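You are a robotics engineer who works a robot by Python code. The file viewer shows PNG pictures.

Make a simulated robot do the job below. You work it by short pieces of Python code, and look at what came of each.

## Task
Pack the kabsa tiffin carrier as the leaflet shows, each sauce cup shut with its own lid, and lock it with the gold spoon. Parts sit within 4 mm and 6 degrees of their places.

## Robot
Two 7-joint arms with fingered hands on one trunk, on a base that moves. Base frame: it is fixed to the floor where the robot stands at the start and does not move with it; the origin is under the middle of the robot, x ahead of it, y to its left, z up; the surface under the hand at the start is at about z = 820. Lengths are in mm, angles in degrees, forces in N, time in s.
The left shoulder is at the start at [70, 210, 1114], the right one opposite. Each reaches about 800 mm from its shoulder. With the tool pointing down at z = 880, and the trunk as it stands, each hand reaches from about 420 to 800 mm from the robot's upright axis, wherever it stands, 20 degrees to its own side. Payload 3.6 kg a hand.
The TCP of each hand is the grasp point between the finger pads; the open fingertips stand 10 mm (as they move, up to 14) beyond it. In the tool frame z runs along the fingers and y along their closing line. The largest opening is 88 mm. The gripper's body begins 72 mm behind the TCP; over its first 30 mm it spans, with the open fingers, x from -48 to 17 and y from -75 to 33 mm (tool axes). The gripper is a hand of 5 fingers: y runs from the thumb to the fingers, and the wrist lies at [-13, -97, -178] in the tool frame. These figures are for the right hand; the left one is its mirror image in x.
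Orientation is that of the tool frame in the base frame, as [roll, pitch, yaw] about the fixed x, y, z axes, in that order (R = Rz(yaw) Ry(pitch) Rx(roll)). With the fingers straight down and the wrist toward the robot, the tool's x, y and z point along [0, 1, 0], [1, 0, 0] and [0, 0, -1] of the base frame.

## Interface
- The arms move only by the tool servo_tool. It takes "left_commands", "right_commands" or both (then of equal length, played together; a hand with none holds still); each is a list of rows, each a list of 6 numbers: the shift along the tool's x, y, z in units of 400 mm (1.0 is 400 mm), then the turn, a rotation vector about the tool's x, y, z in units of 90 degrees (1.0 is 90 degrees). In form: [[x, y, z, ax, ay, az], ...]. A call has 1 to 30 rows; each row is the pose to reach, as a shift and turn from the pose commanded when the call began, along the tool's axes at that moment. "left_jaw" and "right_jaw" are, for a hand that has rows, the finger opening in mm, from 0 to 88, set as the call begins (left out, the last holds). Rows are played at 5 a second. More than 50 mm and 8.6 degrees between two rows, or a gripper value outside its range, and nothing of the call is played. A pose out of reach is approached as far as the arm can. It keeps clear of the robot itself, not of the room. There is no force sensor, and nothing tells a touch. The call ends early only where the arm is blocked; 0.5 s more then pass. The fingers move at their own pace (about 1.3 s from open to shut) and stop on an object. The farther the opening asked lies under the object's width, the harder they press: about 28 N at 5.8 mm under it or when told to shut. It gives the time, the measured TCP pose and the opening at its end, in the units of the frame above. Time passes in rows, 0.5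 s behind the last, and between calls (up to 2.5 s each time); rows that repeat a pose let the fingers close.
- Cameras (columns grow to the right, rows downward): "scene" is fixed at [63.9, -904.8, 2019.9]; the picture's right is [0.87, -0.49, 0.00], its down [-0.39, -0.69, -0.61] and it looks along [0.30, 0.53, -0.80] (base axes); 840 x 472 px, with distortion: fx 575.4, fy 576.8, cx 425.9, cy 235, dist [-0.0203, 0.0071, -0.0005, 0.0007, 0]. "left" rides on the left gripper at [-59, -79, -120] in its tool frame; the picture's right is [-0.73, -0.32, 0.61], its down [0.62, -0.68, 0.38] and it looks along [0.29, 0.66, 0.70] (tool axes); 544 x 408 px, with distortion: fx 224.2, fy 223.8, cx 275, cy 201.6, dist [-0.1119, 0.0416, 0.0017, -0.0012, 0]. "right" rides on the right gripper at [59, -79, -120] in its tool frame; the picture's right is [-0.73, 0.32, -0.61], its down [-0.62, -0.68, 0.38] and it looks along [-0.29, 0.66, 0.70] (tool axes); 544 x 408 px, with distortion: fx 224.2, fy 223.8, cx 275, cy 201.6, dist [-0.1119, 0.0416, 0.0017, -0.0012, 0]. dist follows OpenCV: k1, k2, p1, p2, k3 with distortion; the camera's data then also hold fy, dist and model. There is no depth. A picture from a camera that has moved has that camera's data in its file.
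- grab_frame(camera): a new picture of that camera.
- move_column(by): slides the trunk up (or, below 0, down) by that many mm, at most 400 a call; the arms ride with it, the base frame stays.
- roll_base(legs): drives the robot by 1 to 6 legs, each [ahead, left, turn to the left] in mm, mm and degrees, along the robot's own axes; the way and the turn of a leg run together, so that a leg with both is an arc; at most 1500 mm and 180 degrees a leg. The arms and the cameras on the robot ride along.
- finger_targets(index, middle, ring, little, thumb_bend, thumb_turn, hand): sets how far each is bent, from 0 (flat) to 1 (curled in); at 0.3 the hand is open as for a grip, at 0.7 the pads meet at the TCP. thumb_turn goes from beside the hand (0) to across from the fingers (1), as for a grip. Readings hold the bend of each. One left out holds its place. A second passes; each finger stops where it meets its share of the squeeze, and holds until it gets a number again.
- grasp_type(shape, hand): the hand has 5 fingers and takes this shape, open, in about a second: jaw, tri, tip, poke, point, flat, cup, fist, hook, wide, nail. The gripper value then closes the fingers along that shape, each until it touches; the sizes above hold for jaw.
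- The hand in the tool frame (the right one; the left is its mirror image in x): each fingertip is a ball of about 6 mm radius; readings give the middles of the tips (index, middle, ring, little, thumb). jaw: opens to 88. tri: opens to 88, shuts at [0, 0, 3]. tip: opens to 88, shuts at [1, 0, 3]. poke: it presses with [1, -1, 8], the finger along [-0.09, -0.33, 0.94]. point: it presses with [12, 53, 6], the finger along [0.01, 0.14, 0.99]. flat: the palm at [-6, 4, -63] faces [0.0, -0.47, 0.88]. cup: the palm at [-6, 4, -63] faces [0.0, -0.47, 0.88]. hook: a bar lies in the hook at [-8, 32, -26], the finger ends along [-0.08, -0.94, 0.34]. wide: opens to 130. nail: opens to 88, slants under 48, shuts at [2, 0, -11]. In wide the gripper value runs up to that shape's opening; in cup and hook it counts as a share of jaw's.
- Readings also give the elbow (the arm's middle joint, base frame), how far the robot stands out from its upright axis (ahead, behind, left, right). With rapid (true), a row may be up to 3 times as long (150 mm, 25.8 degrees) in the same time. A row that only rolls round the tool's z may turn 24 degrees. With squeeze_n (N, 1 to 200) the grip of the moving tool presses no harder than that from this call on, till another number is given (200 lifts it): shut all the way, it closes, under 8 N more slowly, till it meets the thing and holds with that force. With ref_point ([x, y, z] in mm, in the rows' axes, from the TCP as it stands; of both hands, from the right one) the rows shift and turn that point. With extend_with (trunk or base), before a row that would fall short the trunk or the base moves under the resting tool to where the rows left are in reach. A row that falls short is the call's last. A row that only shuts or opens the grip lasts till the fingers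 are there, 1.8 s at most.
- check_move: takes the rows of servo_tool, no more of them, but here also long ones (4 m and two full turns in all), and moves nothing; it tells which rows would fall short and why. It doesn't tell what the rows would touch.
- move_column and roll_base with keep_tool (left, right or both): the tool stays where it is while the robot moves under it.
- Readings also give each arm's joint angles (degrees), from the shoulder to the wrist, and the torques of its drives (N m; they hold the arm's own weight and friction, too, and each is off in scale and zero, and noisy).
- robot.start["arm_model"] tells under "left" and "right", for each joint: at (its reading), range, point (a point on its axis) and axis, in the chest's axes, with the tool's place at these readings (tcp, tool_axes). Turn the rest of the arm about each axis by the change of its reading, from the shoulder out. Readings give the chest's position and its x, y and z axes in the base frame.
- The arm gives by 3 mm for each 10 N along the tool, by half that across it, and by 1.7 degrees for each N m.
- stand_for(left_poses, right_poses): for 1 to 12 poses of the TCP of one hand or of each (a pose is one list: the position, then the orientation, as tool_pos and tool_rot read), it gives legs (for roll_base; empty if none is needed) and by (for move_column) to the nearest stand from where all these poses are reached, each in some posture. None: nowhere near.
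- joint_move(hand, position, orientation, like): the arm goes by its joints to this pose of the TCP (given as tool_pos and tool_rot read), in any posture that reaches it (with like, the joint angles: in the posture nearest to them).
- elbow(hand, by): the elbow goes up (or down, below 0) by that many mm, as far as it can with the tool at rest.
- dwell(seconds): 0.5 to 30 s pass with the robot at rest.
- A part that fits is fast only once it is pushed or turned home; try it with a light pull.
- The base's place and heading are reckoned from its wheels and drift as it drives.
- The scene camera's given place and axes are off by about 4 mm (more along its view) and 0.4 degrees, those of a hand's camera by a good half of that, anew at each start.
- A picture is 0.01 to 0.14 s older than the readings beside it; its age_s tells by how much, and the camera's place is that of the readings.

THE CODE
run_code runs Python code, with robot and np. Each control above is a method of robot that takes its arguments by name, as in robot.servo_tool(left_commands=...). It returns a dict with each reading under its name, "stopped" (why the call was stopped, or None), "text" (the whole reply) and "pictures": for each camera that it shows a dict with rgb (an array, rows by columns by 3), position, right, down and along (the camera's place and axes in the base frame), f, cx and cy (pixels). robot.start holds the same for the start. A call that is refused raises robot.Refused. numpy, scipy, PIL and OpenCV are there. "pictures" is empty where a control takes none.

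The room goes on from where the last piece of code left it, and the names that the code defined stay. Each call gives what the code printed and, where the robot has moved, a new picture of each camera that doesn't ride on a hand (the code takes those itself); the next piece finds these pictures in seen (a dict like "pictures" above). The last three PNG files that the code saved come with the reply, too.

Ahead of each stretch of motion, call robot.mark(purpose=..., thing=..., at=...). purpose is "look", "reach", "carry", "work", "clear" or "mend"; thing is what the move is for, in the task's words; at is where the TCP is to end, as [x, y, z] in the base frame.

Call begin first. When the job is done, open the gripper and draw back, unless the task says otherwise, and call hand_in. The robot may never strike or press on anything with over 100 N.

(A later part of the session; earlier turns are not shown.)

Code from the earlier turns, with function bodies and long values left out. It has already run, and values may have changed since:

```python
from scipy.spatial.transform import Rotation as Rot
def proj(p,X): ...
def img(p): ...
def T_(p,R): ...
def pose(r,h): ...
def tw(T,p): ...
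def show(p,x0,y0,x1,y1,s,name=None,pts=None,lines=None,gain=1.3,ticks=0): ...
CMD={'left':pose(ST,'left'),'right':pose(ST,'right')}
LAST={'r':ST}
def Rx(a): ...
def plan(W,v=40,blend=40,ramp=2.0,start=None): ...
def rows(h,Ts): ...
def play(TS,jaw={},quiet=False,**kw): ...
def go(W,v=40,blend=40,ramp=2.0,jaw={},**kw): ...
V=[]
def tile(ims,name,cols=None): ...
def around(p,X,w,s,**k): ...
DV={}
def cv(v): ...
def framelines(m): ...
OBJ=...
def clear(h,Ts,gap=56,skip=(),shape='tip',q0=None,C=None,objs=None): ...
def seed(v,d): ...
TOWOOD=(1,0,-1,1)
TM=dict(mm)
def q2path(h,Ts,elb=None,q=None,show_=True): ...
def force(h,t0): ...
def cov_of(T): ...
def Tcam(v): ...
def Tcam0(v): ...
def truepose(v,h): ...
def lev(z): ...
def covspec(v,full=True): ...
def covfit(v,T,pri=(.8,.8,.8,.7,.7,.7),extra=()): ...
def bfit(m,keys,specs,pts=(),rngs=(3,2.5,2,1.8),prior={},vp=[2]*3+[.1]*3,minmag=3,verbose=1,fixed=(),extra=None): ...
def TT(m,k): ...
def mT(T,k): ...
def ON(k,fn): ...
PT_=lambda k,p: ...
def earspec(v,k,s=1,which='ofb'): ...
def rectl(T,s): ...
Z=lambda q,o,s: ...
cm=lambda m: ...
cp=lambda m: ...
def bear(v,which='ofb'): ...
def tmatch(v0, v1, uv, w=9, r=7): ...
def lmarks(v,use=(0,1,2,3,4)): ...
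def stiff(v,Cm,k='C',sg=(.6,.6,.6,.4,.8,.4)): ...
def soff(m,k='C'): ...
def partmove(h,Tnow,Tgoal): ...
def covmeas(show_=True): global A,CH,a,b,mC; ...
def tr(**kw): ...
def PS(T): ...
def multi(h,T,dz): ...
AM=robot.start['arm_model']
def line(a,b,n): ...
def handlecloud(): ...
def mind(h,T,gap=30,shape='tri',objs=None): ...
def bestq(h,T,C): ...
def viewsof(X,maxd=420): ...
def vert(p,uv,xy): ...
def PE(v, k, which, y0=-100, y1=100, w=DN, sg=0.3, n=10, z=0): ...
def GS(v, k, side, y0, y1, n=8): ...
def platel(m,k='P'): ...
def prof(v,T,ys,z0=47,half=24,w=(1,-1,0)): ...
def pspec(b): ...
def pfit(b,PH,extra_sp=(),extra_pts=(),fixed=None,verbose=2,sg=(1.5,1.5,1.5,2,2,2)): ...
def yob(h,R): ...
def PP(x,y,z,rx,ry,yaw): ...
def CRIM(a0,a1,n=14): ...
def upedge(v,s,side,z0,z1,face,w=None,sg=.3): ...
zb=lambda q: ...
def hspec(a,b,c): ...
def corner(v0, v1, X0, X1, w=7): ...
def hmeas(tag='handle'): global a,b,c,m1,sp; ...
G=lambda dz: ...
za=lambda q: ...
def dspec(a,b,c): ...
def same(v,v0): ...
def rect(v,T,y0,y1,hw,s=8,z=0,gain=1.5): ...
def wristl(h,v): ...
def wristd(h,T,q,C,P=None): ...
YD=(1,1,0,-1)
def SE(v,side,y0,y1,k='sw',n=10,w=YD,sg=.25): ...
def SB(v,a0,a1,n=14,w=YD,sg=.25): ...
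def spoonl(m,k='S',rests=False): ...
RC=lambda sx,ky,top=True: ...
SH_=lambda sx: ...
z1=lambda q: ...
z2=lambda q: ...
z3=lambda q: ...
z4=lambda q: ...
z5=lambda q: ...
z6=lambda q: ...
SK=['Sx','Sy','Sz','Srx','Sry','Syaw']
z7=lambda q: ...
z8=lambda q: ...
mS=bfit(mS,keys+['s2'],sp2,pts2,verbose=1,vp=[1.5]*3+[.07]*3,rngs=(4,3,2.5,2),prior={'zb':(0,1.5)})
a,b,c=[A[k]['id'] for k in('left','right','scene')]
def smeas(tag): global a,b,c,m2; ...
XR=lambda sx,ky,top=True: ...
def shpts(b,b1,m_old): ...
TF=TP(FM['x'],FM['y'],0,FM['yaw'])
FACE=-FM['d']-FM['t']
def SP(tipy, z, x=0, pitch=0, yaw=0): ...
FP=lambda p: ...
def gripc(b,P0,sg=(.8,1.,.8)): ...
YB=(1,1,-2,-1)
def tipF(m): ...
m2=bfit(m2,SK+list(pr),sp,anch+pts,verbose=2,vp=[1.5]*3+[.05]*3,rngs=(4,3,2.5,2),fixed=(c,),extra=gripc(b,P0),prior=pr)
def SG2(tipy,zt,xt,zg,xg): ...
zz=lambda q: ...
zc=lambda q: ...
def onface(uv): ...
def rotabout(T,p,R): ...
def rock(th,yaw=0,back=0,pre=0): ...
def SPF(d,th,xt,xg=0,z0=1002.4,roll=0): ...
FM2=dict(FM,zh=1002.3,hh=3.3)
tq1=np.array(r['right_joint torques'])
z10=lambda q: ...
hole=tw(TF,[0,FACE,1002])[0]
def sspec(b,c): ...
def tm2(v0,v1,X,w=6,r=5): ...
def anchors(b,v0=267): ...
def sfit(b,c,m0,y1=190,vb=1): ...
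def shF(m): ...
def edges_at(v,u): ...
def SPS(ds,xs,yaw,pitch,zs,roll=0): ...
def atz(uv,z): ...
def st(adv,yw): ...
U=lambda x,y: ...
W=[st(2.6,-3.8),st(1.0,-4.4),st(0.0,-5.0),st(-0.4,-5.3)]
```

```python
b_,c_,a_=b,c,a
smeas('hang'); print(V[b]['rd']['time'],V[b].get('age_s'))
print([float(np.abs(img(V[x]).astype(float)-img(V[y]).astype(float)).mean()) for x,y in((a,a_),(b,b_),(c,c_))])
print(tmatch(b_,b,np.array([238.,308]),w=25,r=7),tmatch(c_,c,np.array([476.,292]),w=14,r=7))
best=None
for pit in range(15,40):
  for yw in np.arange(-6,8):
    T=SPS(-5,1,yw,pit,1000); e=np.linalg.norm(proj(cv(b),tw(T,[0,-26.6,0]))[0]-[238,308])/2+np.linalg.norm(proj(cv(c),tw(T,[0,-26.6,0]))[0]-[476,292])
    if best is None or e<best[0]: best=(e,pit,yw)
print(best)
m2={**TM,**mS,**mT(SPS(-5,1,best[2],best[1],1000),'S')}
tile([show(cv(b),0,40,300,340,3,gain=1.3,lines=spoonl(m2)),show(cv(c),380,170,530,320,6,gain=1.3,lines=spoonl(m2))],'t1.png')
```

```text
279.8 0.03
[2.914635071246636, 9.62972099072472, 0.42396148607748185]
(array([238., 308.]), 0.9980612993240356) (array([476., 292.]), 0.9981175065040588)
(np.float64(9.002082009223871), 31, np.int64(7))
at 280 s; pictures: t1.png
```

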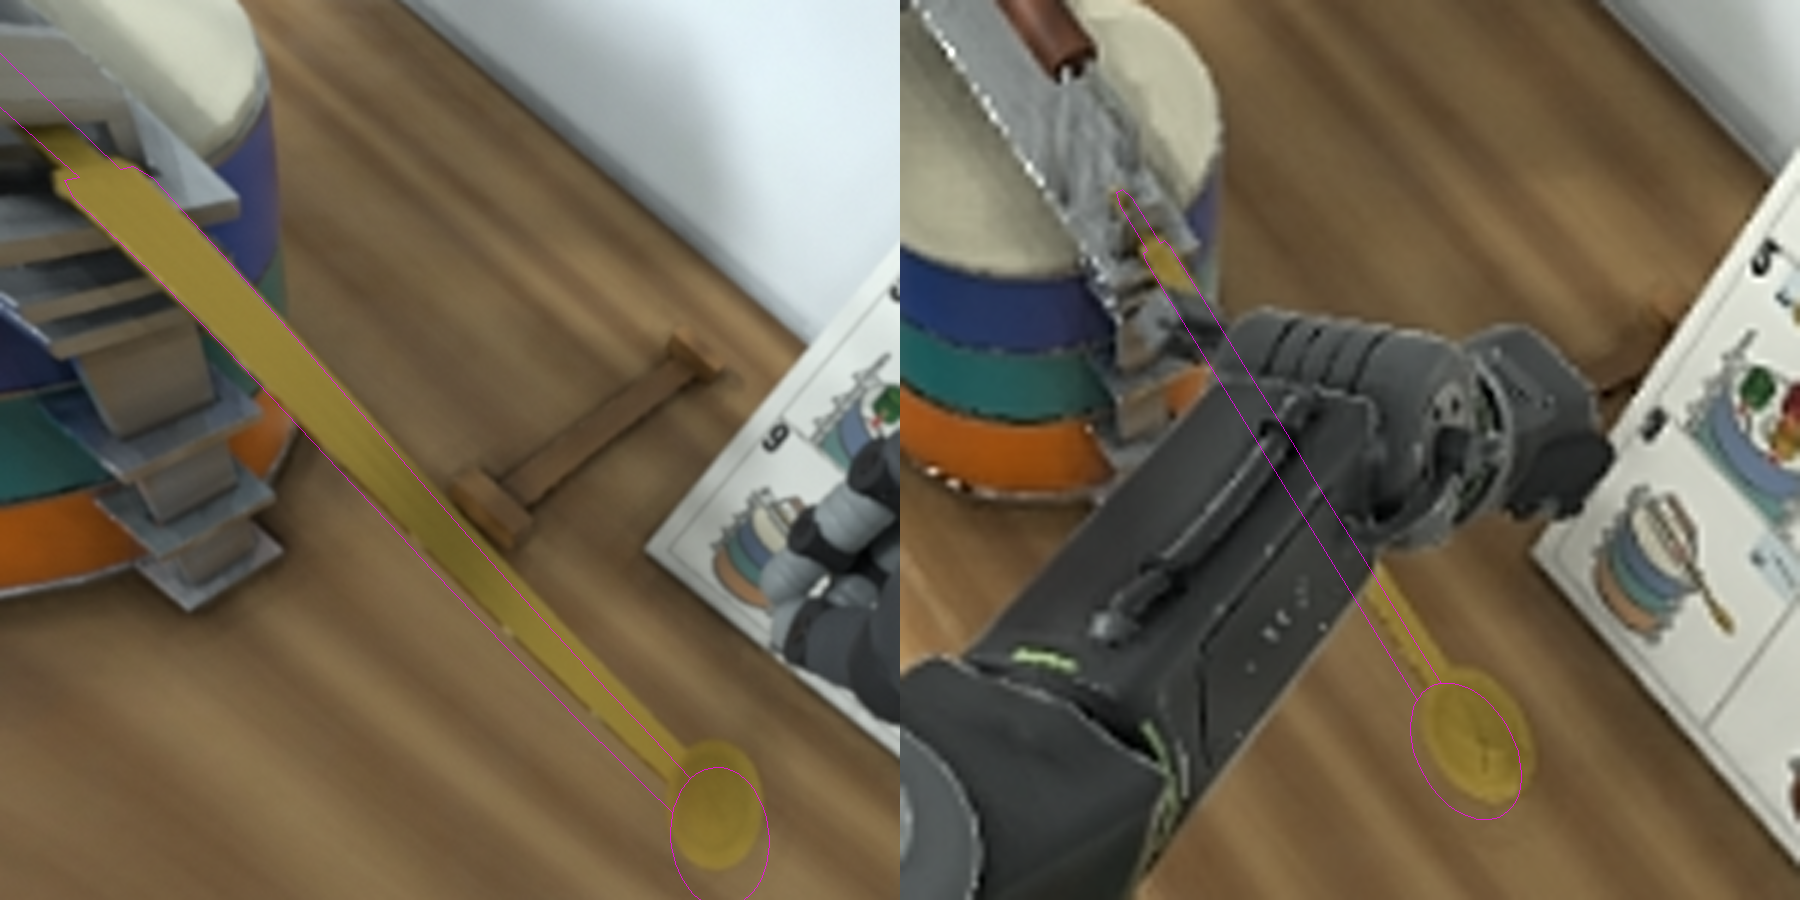

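```python
from scipy.optimize import least_squares
def f(x):
    T=SPS(x[0],x[1],x[2],x[3],x[4])
    return np.r_[proj(cv(b),tw(T,[0,-26.6,0]))[0]-[238.3,308],proj(cv(c),tw(T,[0,-26.6,0]))[0]-[476.3,292.3],proj(cv(b),tw(T,[[3,199.3,0],[-3,199.3,0]])).ravel()-[34.5,92.5,20.5,96],(x[4]-1000.5)/2]
s=least_squares(f,[-5,1,9,31,1000]); print(s.x,np.round(s.fun,1))
m2={**TM,**mS,**mT(SPS(*s.x),'S')}
pts=anchors(b); print(len(pts))
pts=[q for q in pts if q[1](None)[2]<990]
U=lambda x,y:np.array([(x+.5)/9-.5+0,(y+.5)/9-.5+37])
pts+=[(b,FP([7,FACE,1005.6]),U(320,393),.4),(b,FP([10.7,FACE,1009.8]),U(385,335),.6),(b,SH_(1),U(312,500),.5),(b,SH_(-1),U(185,532),.5)]
m3=bfit(m2,SK,[SE(b,1,10,190,n=20),SE(b,-1,10,190,n=20),SB(b,120,420,n=24),SE(c,1,5,40,n=6),SE(c,-1,5,40,n=6),SB(c,120,420,n=20)],pts=pts,fixed=(c,),rngs=(4,3,2,1.8),prior={'Sry':(0,10)},verbose=2)
print(shF(m3)); mH=dict(m3)
tile([show(cv(b),0,40,300,340,3,gain=1.3,lines=spoonl(m3)),show(cv(c),380,170,530,320,6,gain=1.3,lines=spoonl(m3)),show(cv(b),0,50,90,140,10,gain=1.5,lines=spoonl(m3)+framelines(FM2)),show(cv(b),208,278,268,338,15,gain=1.6)],'t1.png',cols=2)
```

```text
[  -3.6    0.    10.1   32.8 1000.9] [ 0.3 -0.2 -1.  -0.2 -0.1  0.3  0.1 -0.2  0.2]
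2
{'Sx': '499.51~0.30', 'Sy': '-330.99~0.58', 'Sz': '893.74~0.61', 'Srx': '32.87~0.54', 'Sry': '-3.19~1.00', 'Syaw': '9.82~0.67'}
0:v285:20:0.10 1:v285:20:0.17 2:v285:24:0.05 3:v287:6:0.06 4:v287:6:0.17 5:v287:20:-0.05
p0:v285:[-1.0, -0.2] p1:v285:[0.1, 0.6] p2:v285:[0.3, 0.3] p3:v285:[-0.4, -1.3] p4:v285:[-0.1, 0.2] p5:v285:[0.1, -0.1]
285 [-0.02, -0.05, -0.01] [ 0.2 -0.2  0.8]
shoulder x 0.40 d -3.76 ztop 1001.73 || tip x -3.3 to face 16.9 ztop 1015.2 | grip x 25.6 ztop 910.0 | pitch 32.87 roll -3.2 yaw 8.14
at 280 s; pictures: t1.png
```

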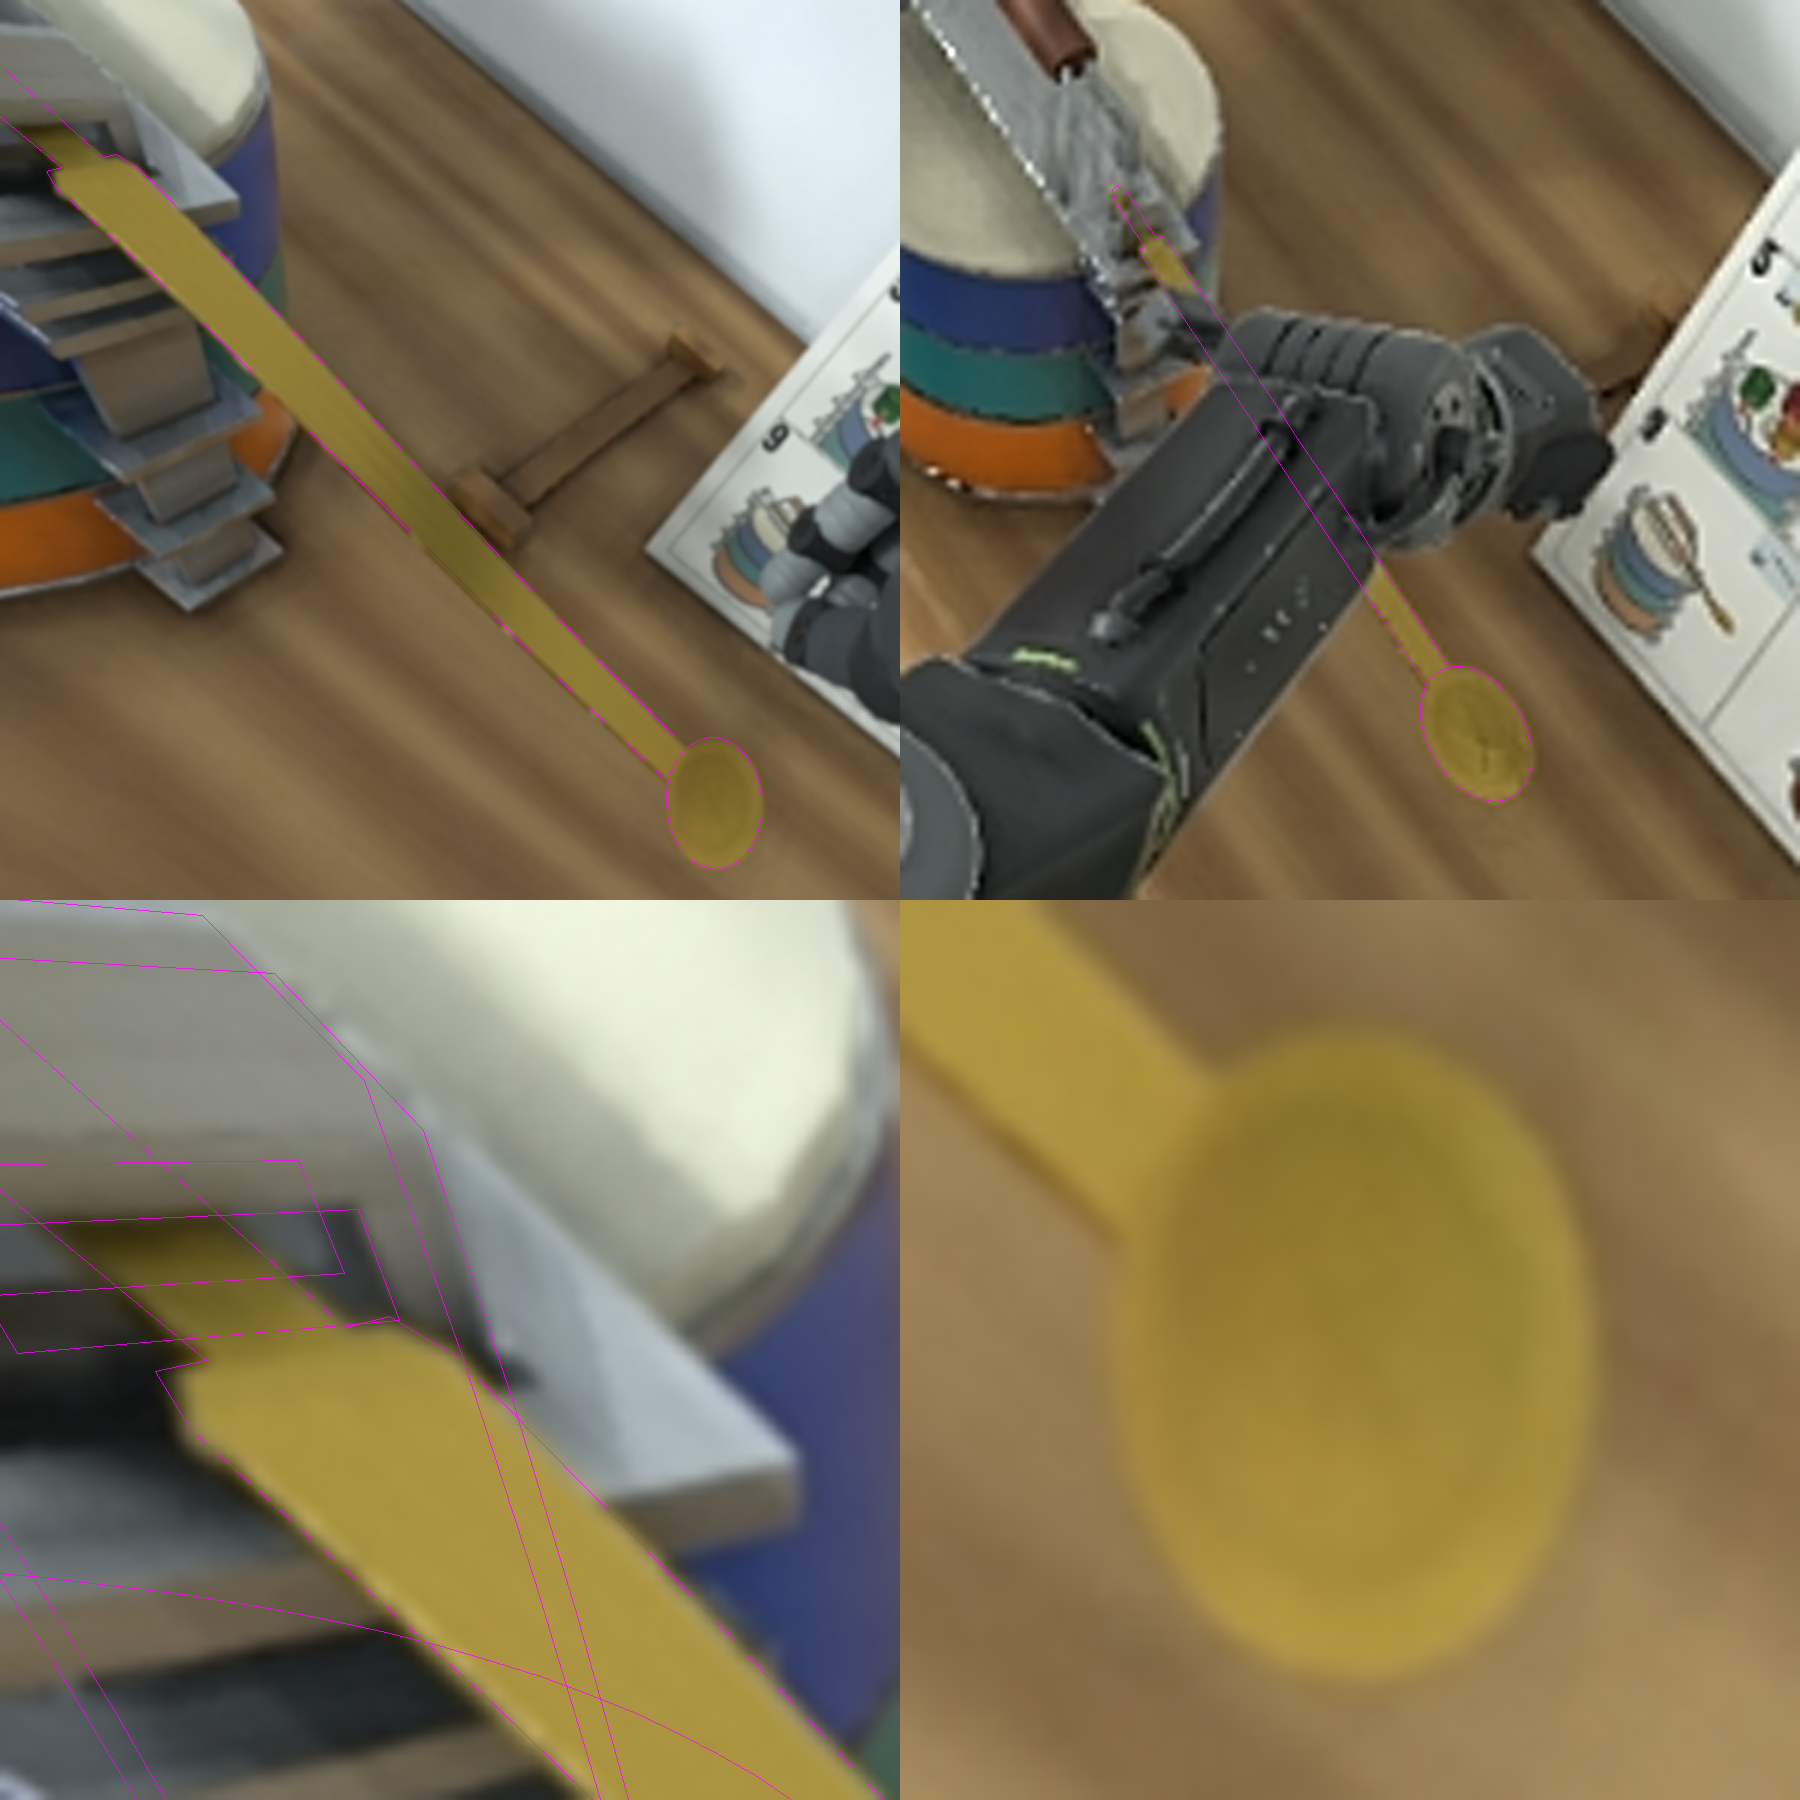

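```python
print(LAST['r']['left_fingertips'],LAST['r']['left_finger_gap'])
print({k:len(v) for k,v in OBJ.items()})
print([ (j['range']) for j in robot.start['arm_model']['right']['joints']] if 'joints' in robot.start['arm_model']['right'] else robot.start['arm_model']['right'].keys())
seen_=set()
for p in V:
    r=p.get('rd')
    if r and 'right_fingertips' in r:
        for h in('left','right'):
            if r[h+'_shape']=='tri' and 25<r[h+'_finger_gap']<66 and (h,round(r[h+'_finger_gap'])) not in seen_:
                seen_.add((h,round(r[h+'_finger_gap']))); print(p['id'],p.get('tag'),h,r[h+'_finger_gap'],np.array(r[h+'_fingertips'])[[0,1,4]].tolist())
```

```text
[[-7.3, 31.0, 4.5], [7.2, 31.5, 3.2], [21.7, -5.7, -47.1], [30.2, -7.3, -51.1], [0.4, -32.0, 2.8]] 52.2
{'upr': 1320, 'orange': 435, 'teal': 435, 'blue': 508, 'leaf': 1350, 'wall': 2176, 'handle': 327, 'cover': 144}
dict_keys(['at', 'range', 'point', 'axis', 'slides', 'tcp', 'tool_axes'])
94 at cups left 56.9 [[-7.3, 34.3, 3.7], [7.1, 33.9, 3.9], [-0.6, -34.2, 3.8]]
94 at cups right 58.2 [[7.4, 34.5, 2.7], [-8.1, 34.9, 2.7], [-0.3, -35.3, 3.8]]
96 gripped cups left 33.6 [[-7.2, 23.5, 2.6], [8.1, 20.5, 3.3], [-1.8, -25.3, 3.1]]
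96 gripped cups right 33.1 [[8.7, 20.8, 3.0], [-7.9, 21.4, 2.4], [-0.6, -25.9, 3.2]]
98 yellow over left 31.6 [[-6.8, 23.6, 3.1], [8.1, 20.5, 3.3], [-0.8, -24.2, 2.9]]
98 yellow over right 32.1 [[7.9, 21.1, 3.9], [-7.9, 21.4, 2.4], [0.0, -24.9, 3.2]]
101 yellow down left 33.4 [[-7.2, 22.2, 3.6], [7.9, 18.7, 3.5], [0.2, -25.5, 1.1]]
113 yel released left 46.6 [[-7.1, 29.1, 3.1], [7.1, 29.2, 2.3], [0.9, -30.7, 2.4]]
115 green over left 52.4 [[-7.7, 31.8, 3.5], [6.9, 31.6, 2.8], [-0.4, -33.8, 3.0]]
122 at red left 57.6 [[-6.7, 33.8, 2.7], [6.9, 35.8, 3.6], [0.2, -35.7, 2.0]]
122 at red right 56.5 [[6.9, 34.6, 4.0], [-7.2, 33.7, 4.9], [0.0, -35.1, 3.1]]
125 at yellow lid right 56.6 [[6.9, 34.6, 4.0], [-7.2, 33.7, 4.9], [-0.4, -34.8, 1.5]]
127 grip yellow lid right 39.0 [[7.4, 21.0, 4.4], [-6.9, 20.2, 3.8], [0.3, -35.0, 1.8]]
129 lift yellow lid right 37.5 [[6.7, 21.0, 3.2], [-6.7, 19.9, 3.6], [-0.4, -32.3, 1.7]]
136 ylid over right 36.6 [[6.7, 21.0, 3.2], [-7.4, 20.5, 3.5], [-0.4, -32.3, 1.7]]
140 yellow lid right 34.7 [[7.4, 21.2, 3.7], [-8.0, 18.6, 2.4], [1.0, -30.4, 3.2]]
146 ylid pull right 34.0 [[7.6, 21.3, 2.8], [-8.6, 19.4, 3.2], [1.4, -30.8, 2.7]]
157 green lid right 35.8 [[7.9, 20.0, 4.1], [-6.9, 17.8, 3.5], [0.9, -33.0, 3.0]]
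164 over red lid right 61.6 [[6.9, 36.6, 2.0], [-6.4, 37.8, 3.2], [0.4, -38.0, 2.0]]
166 at red lid right 53.6 [[6.6, 32.5, 2.0], [-6.8, 34.0, 3.0], [-0.1, -33.9, 1.6]]
195 over handle right 48.1 [[6.0, 30.7, 3.5], [-7.8, 30.3, 3.9], [-0.3, -30.0, 2.8]]
219 handle free right 45.0 [[7.5, 27.6, 3.3], [-8.3, 28.5, 2.4], [0.4, -28.9, 1.8]]
at 280 s; pictures: none, as the robot has not moved
```

```python
Rg=np.array([[0,1,0],[1,0,0],[0,0,-1]],float)
def GB(z=-1.8,x=0,tau=0): return T_([x,-26.6,z],Rx(tau)@Rg)
TS0=TT(mH,'S'); print(np.round(tw(TS0,[0,-26.6,0]),1))
EDGE=tw(TF,[0,FACE,999])[0]; fx=TF[:3,0]
lift=lambda T,a_:rotabout(T,EDGE,Rot.from_rotvec(-np.radians(a_)*fx).as_matrix())
for tau in (0,10,20):
    G=GB(tau=tau)
    W=[TS0@GB(45,tau=tau),TS0@G]+[lift(TS0@G,k) for k in (12,25)]+[SPS(ds,0,yw,pt,z)@G for ds,yw,pt,z in [(20,3,4,1004),(80,0,1,1003.5),(160,0,.4,1003.4),(185.5,0,.4,1003.4)]]
    print(tau,[np.round(T[:3,3]).tolist() for T in W])
    q2path('right',W); clear('right',W,40,shape='tri')
    q=q2path('right',W[:2],show_=False); print(np.round(q))
print(AM['right']['range'])
```

```text
[[ 504.1 -352.9  879.3]]
0 [[506.0, -377.0, 917.0], [504.0, -352.0, 878.0], [505.0, -373.0, 920.0], [505.0, -385.0, 969.0], [482.0, -368.0, 986.0], [469.0, -309.0, 998.0], [466.0, -229.0, 1000.0], [466.0, -204.0, 1000.0]]
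73/m13 69/m9 76/m42 80/m45 84/m32 80/m21 68/m16 64/m13 end [78, 64, -94, 129, 40, -68, 74]
right . . . . . . . 21:index/handle
[ 54.  69. -90.  77. 155. -27. -47.]
10 [[506.0, -377.0, 917.0], [504.0, -352.0, 878.0], [505.0, -373.0, 920.0], [505.0, -385.0, 969.0], [482.0, -368.0, 986.0], [469.0, -309.0, 998.0], [466.0, -229.0, 1000.0], [466.0, -204.0, 1000.0]]
70/m5 66/m3 74/m24 80/m46 85/m37 83/m24 73/m17 69/m16 end [67, 69, -83, 128, 44, -58, 72]
right . . . . . . . 20:index/handle
[ 45.  66. -78.  68. 161. -40. -50.]
20 [[506.0, -377.0, 917.0], [504.0, -352.0, 878.0], [505.0, -373.0, 920.0], [505.0, -385.0, 969.0], [482.0, -368.0, 986.0], [469.0, -309.0, 998.0], [466.0, -229.0, 1000.0], [466.0, -204.0, 1000.0]]
57/m0 54/m3 63/m0 72/m0 81/m0X 77/m0X 66/m0X 62/m0X end [111, 62, -147, 108, -41, 1, 172]
right . . . . . . . 20:index/handle
[  77.   54. -144.   56.   40.   58.  103.]
[[-66.0, 170.0], [-23.0, 147.0], [-147.0, 147.0], [2.0, 144.0], [-164.0, 164.0], [-81.0, 81.0], [-172.0, 172.0]]
at 280 s; pictures: none, as the robot has not moved
```

```python
TAU=-3
Gpre=TS0@GB(24,tau=TAU)
Wp=plan({'right':[TS0@GB(60,tau=TAU-4)@T_([8,0,0],np.eye(3)),Gpre]},v=30,blend=30)
print(len(Wp['right'])); q2path('right',Wp['right']); q2path('right',Wp['right'],elb=LAST['r']['right_elbow'][2]-60); print(LAST['r']['right_elbow'])
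OBJ['spoon']=np.concatenate(spoonl(mH))
clear('right',Wp['right'],58,shape='tri')
r=robot.check_move(right_commands=rows('right',Wp['right']+[TS0@GB(tau=TAU)])); print(r['text'][:600])
```

```text
7
76/m25 77/m25 78/m29 77/m36 76/m22 73/m15 73/m13 end [63, 73, -97, 81, 151, -26, -43]
76/m36 77/m40 77/m45 77/m51 76/m33 73/m18 72/m12 end [64, 72, -98, 81, 152, -26, -43]
[167.0, -502.8, 1266.1]
right . . . . . 24:index/spoon 18:index/spoon
every row is in reach
right fingertips at the last pose, as now bent (base frame): [[506.0, -345.0, 878.0], [507.0, -357.0, 871.0], [503.0, -397.0, 910.0], [504.0, -407.0, 910.0], [498.0, -354.0, 876.0]]
at 280 s; pictures: scene
```

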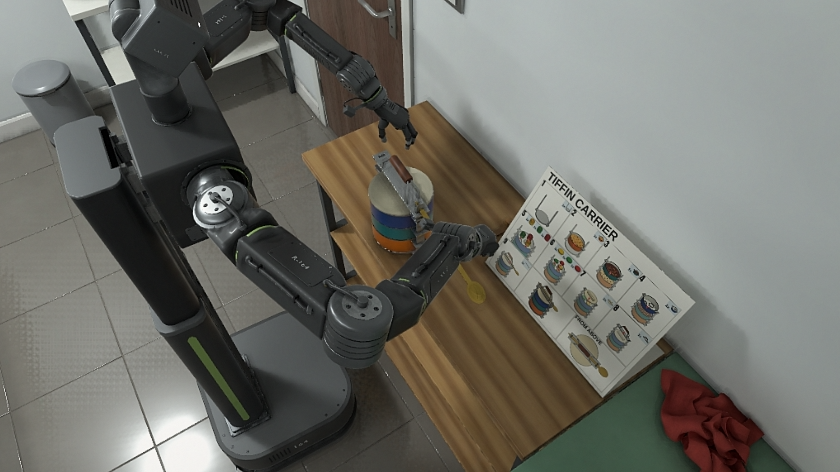

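```python
robot.mark(purpose='mend',thing='gold spoon: regrip it by the bowl',at=[float(x) for x in (TS0@GB(tau=TAU))[:3,3]])
Wp=plan({'right':[TS0@GB(60,tau=TAU-4)@T_([8,0,0],np.eye(3)),Gpre]},v=24,blend=30)
play(Wp,jaw={'right':58})
tq2=np.array(LAST['r']['right_joint torques'])
smeas('over bowl')
print(tmatch(287,c,np.array([421.,207]),w=8,r=4),LAST['r']['right_fingertips'])
tile([show(cv(b),0,0,544,408,2,gain=1.2,lines=spoonl(mH)),show(cv(c),330,120,602,324,4,gain=1.2,lines=spoonl(mH))],'t1.png',cols=1)
```

```text
t 282.1 stopped None chest [4.3, 0.2, 1263.1]
  right [ 504.6 -366.9  898.4] err [-0.6 -1.  -1. ] [-0.05, 0.15, -0.16] gap 58.2 q [66.0, 73.0, -101.0, 81.0, 154.0, -26.0, -44.0]
(array([421., 207.]), 0.9818393588066101) [[8.8, 35.2, 3.0], [-6.9, 34.5, 2.7], [-21.2, -5.5, -46.0], [-30.4, -6.5, -52.0], [-0.2, -36.3, 2.6]]
at 282 s; pictures: scene, t1.png
```

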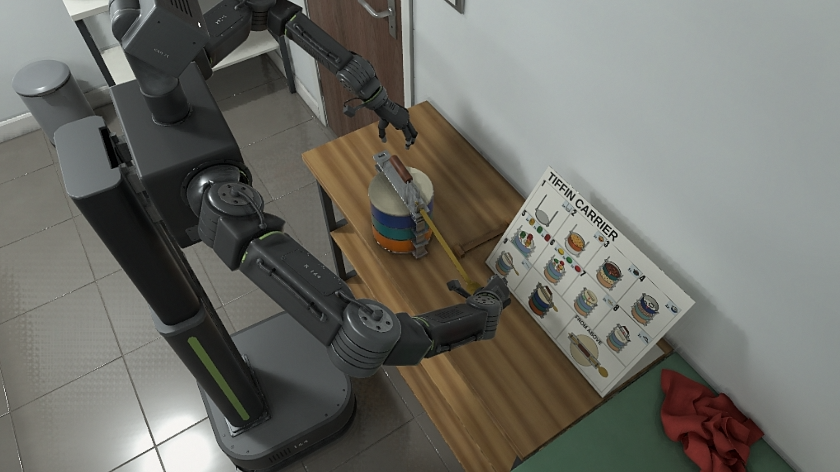

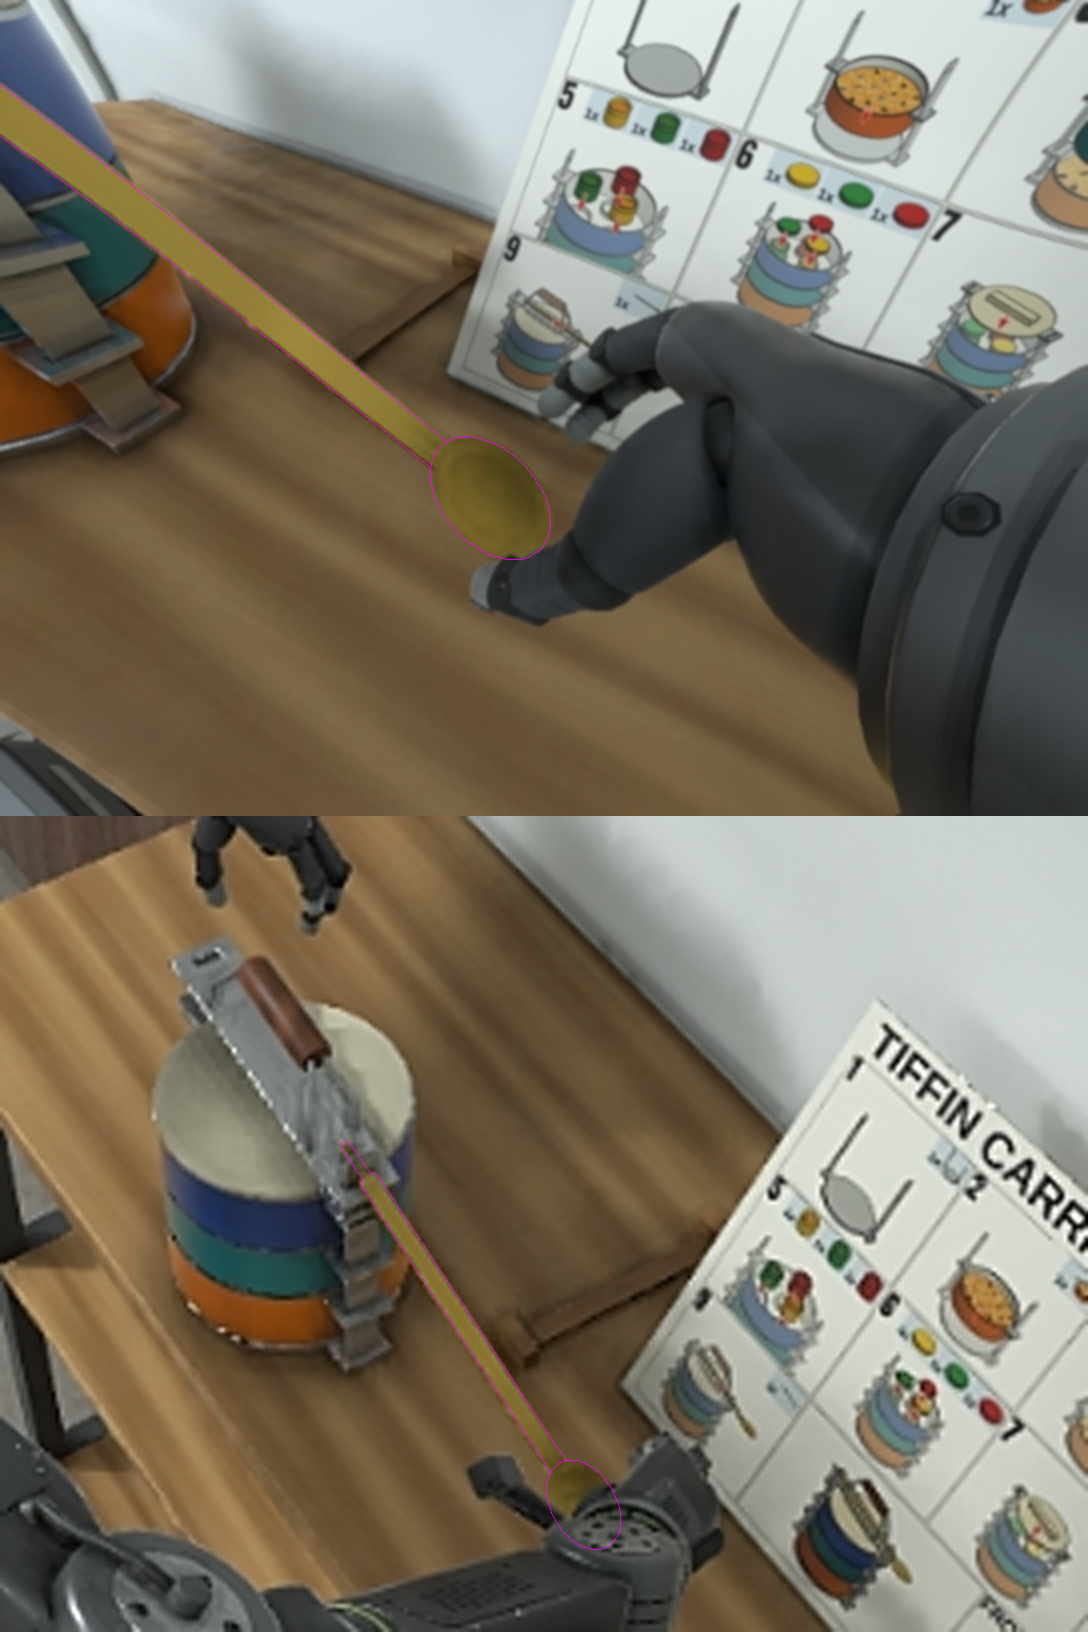

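```python
U=lambda x,y:np.array([(x+.5)/9-.5+0,(y+.5)/9-.5+37])
pts=[(285,FP([7,FACE,1005.6]),U(320,393),.4),(285,FP([10.7,FACE,1009.8]),U(385,335),.6),(285,SH_(1),U(312,500),.7),(285,SH_(-1),U(185,532),.7)]
m3=bfit(mH,SK,[SE(285,1,10,190,n=20),SE(285,-1,10,190,n=20),SB(285,120,420,n=24),SB(287,120,420,n=20),SE(c,1,10,190,n=16),SE(c,-1,10,190,n=16),SE(b,1,10,140,n=16),SE(b,-1,10,140,n=16),SB(b,120,420,n=30)],pts=pts,fixed=(c,287),rngs=(3,2,1.8),prior={'Sry':(-4.4,1)},verbose=2)
print(shF(m3)); mH=dict(m3); TS0=TT(mH,'S')
Tt=truepose(b,'right'); print('bowl in tool',np.round(tw(np.linalg.inv(Tt)@TS0,[0,-26.6,0]),1),'true-cmd',np.round(Tt[:3,3]-CMD['right'][:3,3],1), np.round(np.degrees(Rot.from_matrix(Tt[:3,:3]@CMD['right'][:3,:3].T).as_rotvec()),2))
tile([show(cv(b),190,190,300,300,8,gain=1.5),show(cv(b),190,190,300,300,8,gain=1.5,lines=spoonl(m3))],'t1.png')
```

```text
{'Sx': '499.82~0.43', 'Sy': '-330.60~0.82', 'Sz': '893.23~0.87', 'Srx': '32.90~0.44', 'Sry': '-3.84~0.63', 'Syaw': '9.49~0.44'}
0:v285:20:0.08 1:v285:20:0.32 2:v285:24:0.06 3:v287:20:-0.03 4:v290:16:0.23 5:v290:16:-0.03 6:v288:16:0.07 7:v288:16:-0.03 8:v288:18:0.29
p0:v285:[0.3, 0.1] p1:v285:[-0.3, -1.6] p2:v285:[-0.1, 0.3] p3:v285:[0.1, 0.1]
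285 [0.03, 0.0, -0.02] [0.2 0.3 0.3]
288 [-0.03, -0.0, 0.06] [-1.1  0.   1.5]
shoulder x 0.47 d -3.44 ztop 1001.25 || tip x -3.3 to face 17.2 ztop 1014.8 | grip x 25.9 ztop 909.5 | pitch 32.90 roll -3.8 yaw 7.81
bowl in tool [[ 1.6  1.5 26.3]] true-cmd [-0.9 -1.3  1.3] [ 0.   0.2 -0.2]
at 282 s; pictures: t1.png
```

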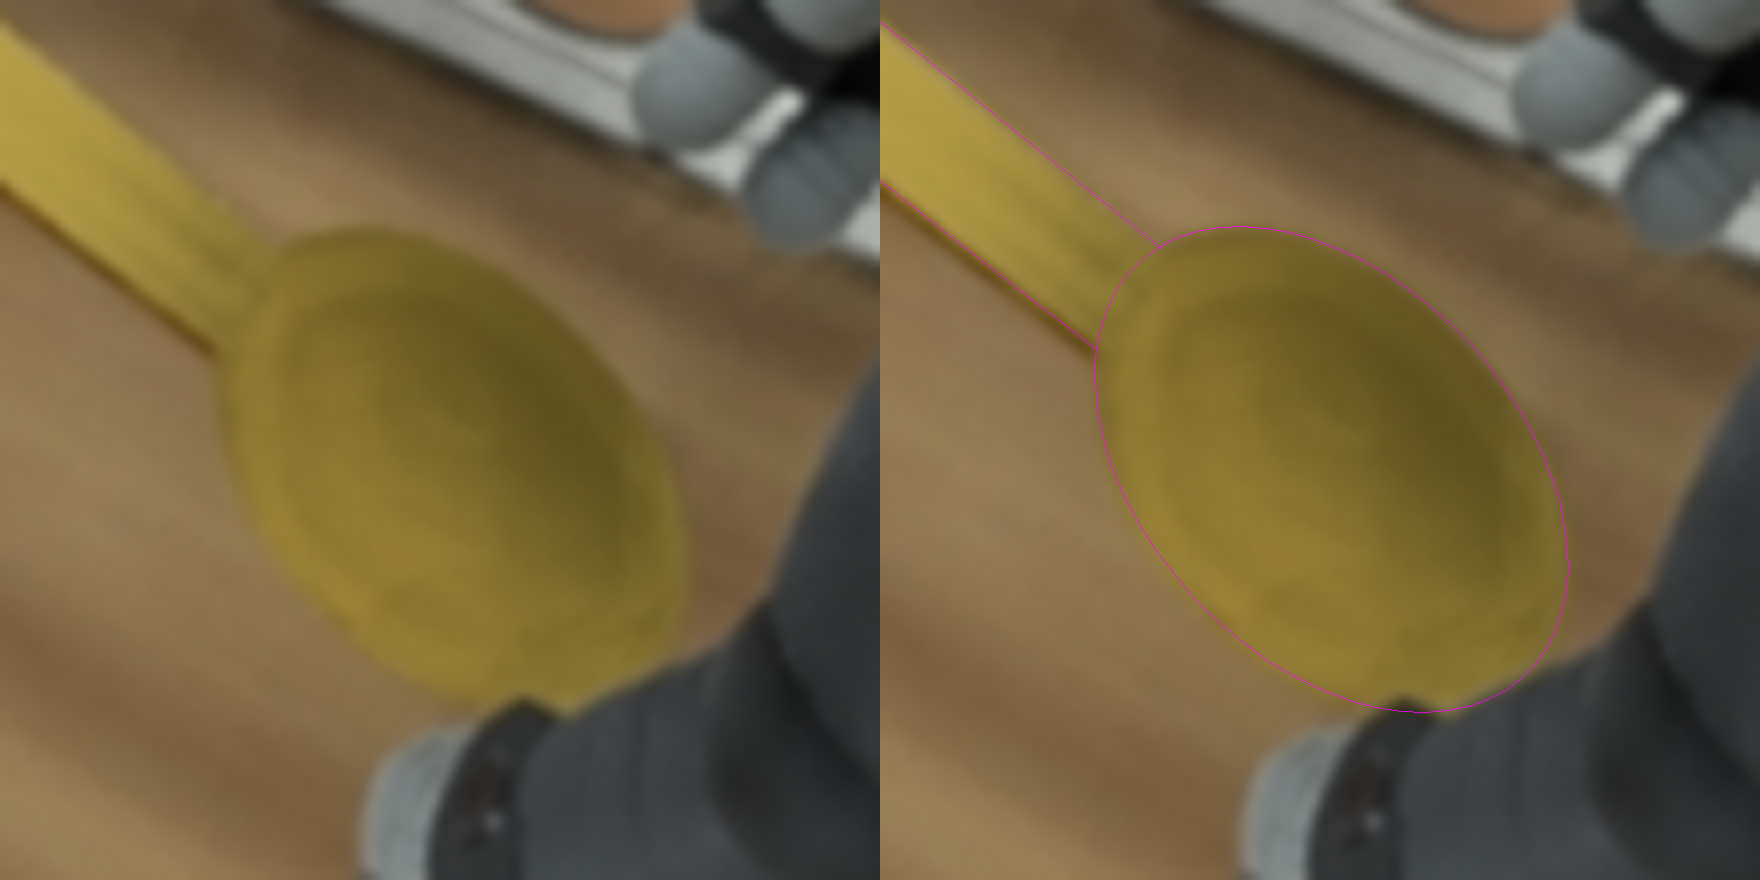

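```python
Tg=CMD['right']@np.linalg.inv(Tt)@TS0@GB(-1.3,x=0.5,tau=TAU)
b0=b
go({'right':[Tg]},v=10)
smeas('at bowl')
m3=bfit(mH,SK,[SE(285,1,10,190,n=20),SE(285,-1,10,190,n=20),SB(285,120,420,n=24),SB(287,120,420,n=20),SE(c,1,30,190,n=16),SE(c,-1,30,190,n=16),SE(b0,1,10,140,n=16),SE(b0,-1,10,140,n=16),SB(b0,120,420,n=30),SE(b,1,10,130,n=16),SE(b,-1,10,130,n=16),SB(b,115,200,n=12),SB(b,25,65,n=6)],pts=pts,fixed=(c,287),rngs=(3,2,1.8),prior={'Sry':(-4.4,1)},verbose=2)
Tt=truepose(b,'right'); print('bowl in tool',np.round(tw(np.linalg.inv(Tt)@TT(m3,'S'),[0,-26.6,0]),1),'by reading',np.round(tw(np.linalg.inv(pose(LAST['r'],'right'))@TT(m3,'S'),[0,-26.6,0]),1),LAST['r']['right_fingertips'])
tile([show(cv(b),210,190,320,320,8,gain=1.5),show(cv(b),210,190,320,320,8,gain=1.5,lines=spoonl(m3))],'t1.png')
```

```text
t 283.4 stopped None chest [4.3, -1.1, 1261.4]
  right [ 505.  -352.3  876.1] err [-0.9 -1.9 -0.4] [-0.09, 0.14, 0.09] gap 58.2 q [55.0, 71.0, -90.0, 81.0, 150.0, -23.0, -44.0]
{'Sx': '500.18~0.40', 'Sy': '-330.36~0.76', 'Sz': '892.45~0.76', 'Srx': '33.40~0.35', 'Sry': '-3.66~0.56', 'Syaw': '9.88~0.42'}
0:v285:20:0.10 1:v285:20:0.36 2:v285:24:-0.04 3:v287:20:-0.05 4:v293:16:0.16 5:v293:16:-0.05 6:v288:16:-0.05 7:v288:15:-0.15 8:v288:21:0.35 9:v291:15:-0.05 10:v291:16:-0.04 11:v291:10:0.10 12:v291:2:0.09
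p0:v285:[0.3, -0.0] p1:v285:[-0.2, -1.7] p2:v285:[-0.1, 0.4] p3:v285:[-0.0, 0.2]
285 [0.05, -0.01, -0.02] [ 0.4  0.8 -0.3]
288 [-0.02, -0.0, 0.02] [-1.4  0.8  2.3]
291 [-0.01, -0.01, 0.06] [-0.6  1.3  2.6]
bowl in tool [[-2.2 -0.1 -1.4]] by reading [[ 1.1  0.1 -1.4]] [[8.8, 35.2, 3.0], [-6.9, 34.5, 2.7], [-21.2, -5.5, -46.0], [-30.4, -6.5, -52.0], [-0.2, -36.3, 2.6]]
at 283 s; pictures: scene, t1.png
```

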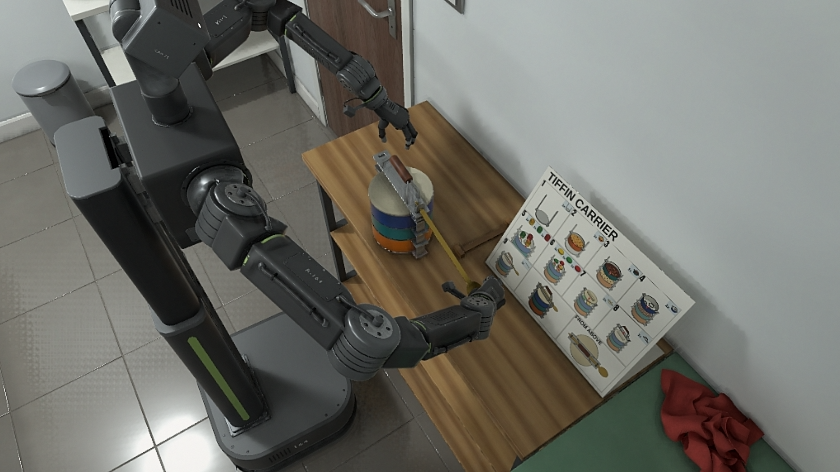

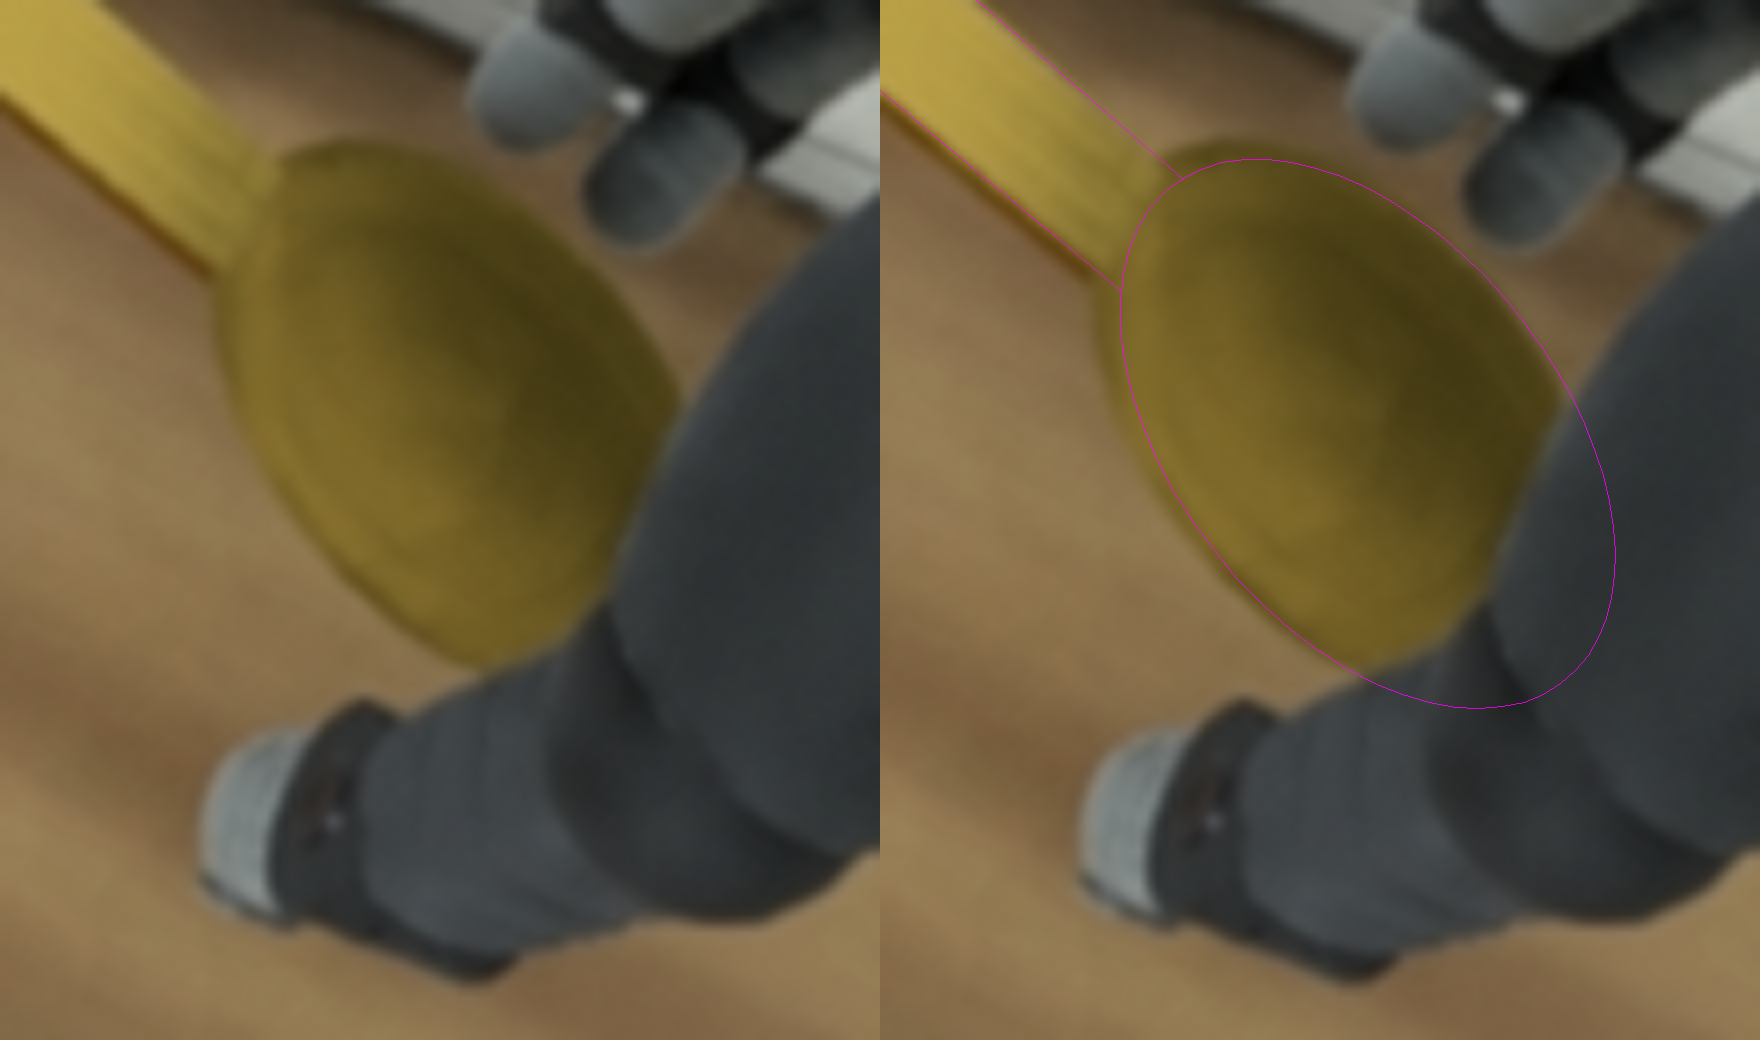

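```python
print(YB,YD,TOWOOD); I=img(V[b]); print(I[225,245],I[230,232],I[212,256],I[203,256],I[260,250],I[265,243])
DV[b]=DV[b0].copy(); seed(b,[-1.2,-1.5,0.3])
WG=np.array([.8,-1.6,1.2])
m3=bfit(mH,SK,[SE(285,1,10,190,n=20),SE(285,-1,10,190,n=20),SB(285,120,420,n=24),SB(287,120,420,n=20),SE(c,1,30,190,n=16),SE(c,-1,30,190,n=16),SE(b0,1,10,140,n=16),SE(b0,-1,10,140,n=16),SB(b0,120,420,n=30),SE(b,1,10,130,n=16),SE(b,-1,10,130,n=16),SB(b,110,200,n=14),SB(b,-25,72,n=14)],pts=pts,fixed=(c,287),rngs=(3,2,1.8),prior={'Sry':(-4.4,1)},verbose=2,minmag=1.5)
Tt=truepose(b,'right'); print('bowl in tool',np.round(tw(np.linalg.inv(Tt)@TT(m3,'S'),[0,-26.6,0]),1)); print(shF(m3))
tips=tw(Tt,np.array(LAST['r']['right_fingertips'])[[0,1,4]])
show(cv(b),210,190,320,320,8,gain=1.5,lines=spoonl(m3),pts=tips).save('t1.png')
```

```text
(1, 1, -2, -1) (1, 1, 0, -1) (1, 0, -1, 1)
[74.5 61.8 23.8] [85.2 68.8 46.2] [63.8 53.5 20.2] [66.8 53.5 36.8] [91. 75. 46.] [90.5 74.  49.2]
{'Sx': '499.32~0.41', 'Sy': '-330.68~0.76', 'Sz': '894.58~0.79', 'Srx': '31.61~0.36', 'Sry': '-3.25~0.57', 'Syaw': '9.33~0.39'}
0:v285:20:-0.04 1:v285:20:0.03 2:v285:24:0.27 3:v287:20:-0.03 4:v293:16:0.15 5:v293:16:-0.06 6:v288:16:0.06 7:v288:16:-0.01 8:v288:18:0.08 9:v291:14:0.54 10:v291:16:-0.38 11:v291:12:0.66 12:v291:8:-0.92
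p0:v285:[0.4, 0.0] p1:v285:[-0.3, -1.5] p2:v285:[-0.3, 0.4] p3:v285:[0.2, -0.0]
285 [0.02, 0.02, -0.04] [-0.2 -0.6  1.1]
288 [0.02, 0.01, -0.05] [-0.5 -0.5  0.2]
291 [-0.05, 0.0, 0.14] [ 0.4 -1.3 -0.5]
bowl in tool [[ 2.6 -1.5 -5.6]]
shoulder x 1.42 d -0.86 ztop 998.87 || tip x -2.1 to face 20.1 ztop 1011.9 | grip x 25.6 ztop 910.3 | pitch 31.61 roll -3.2 yaw 7.65
at 283 s; pictures: t1.png
```

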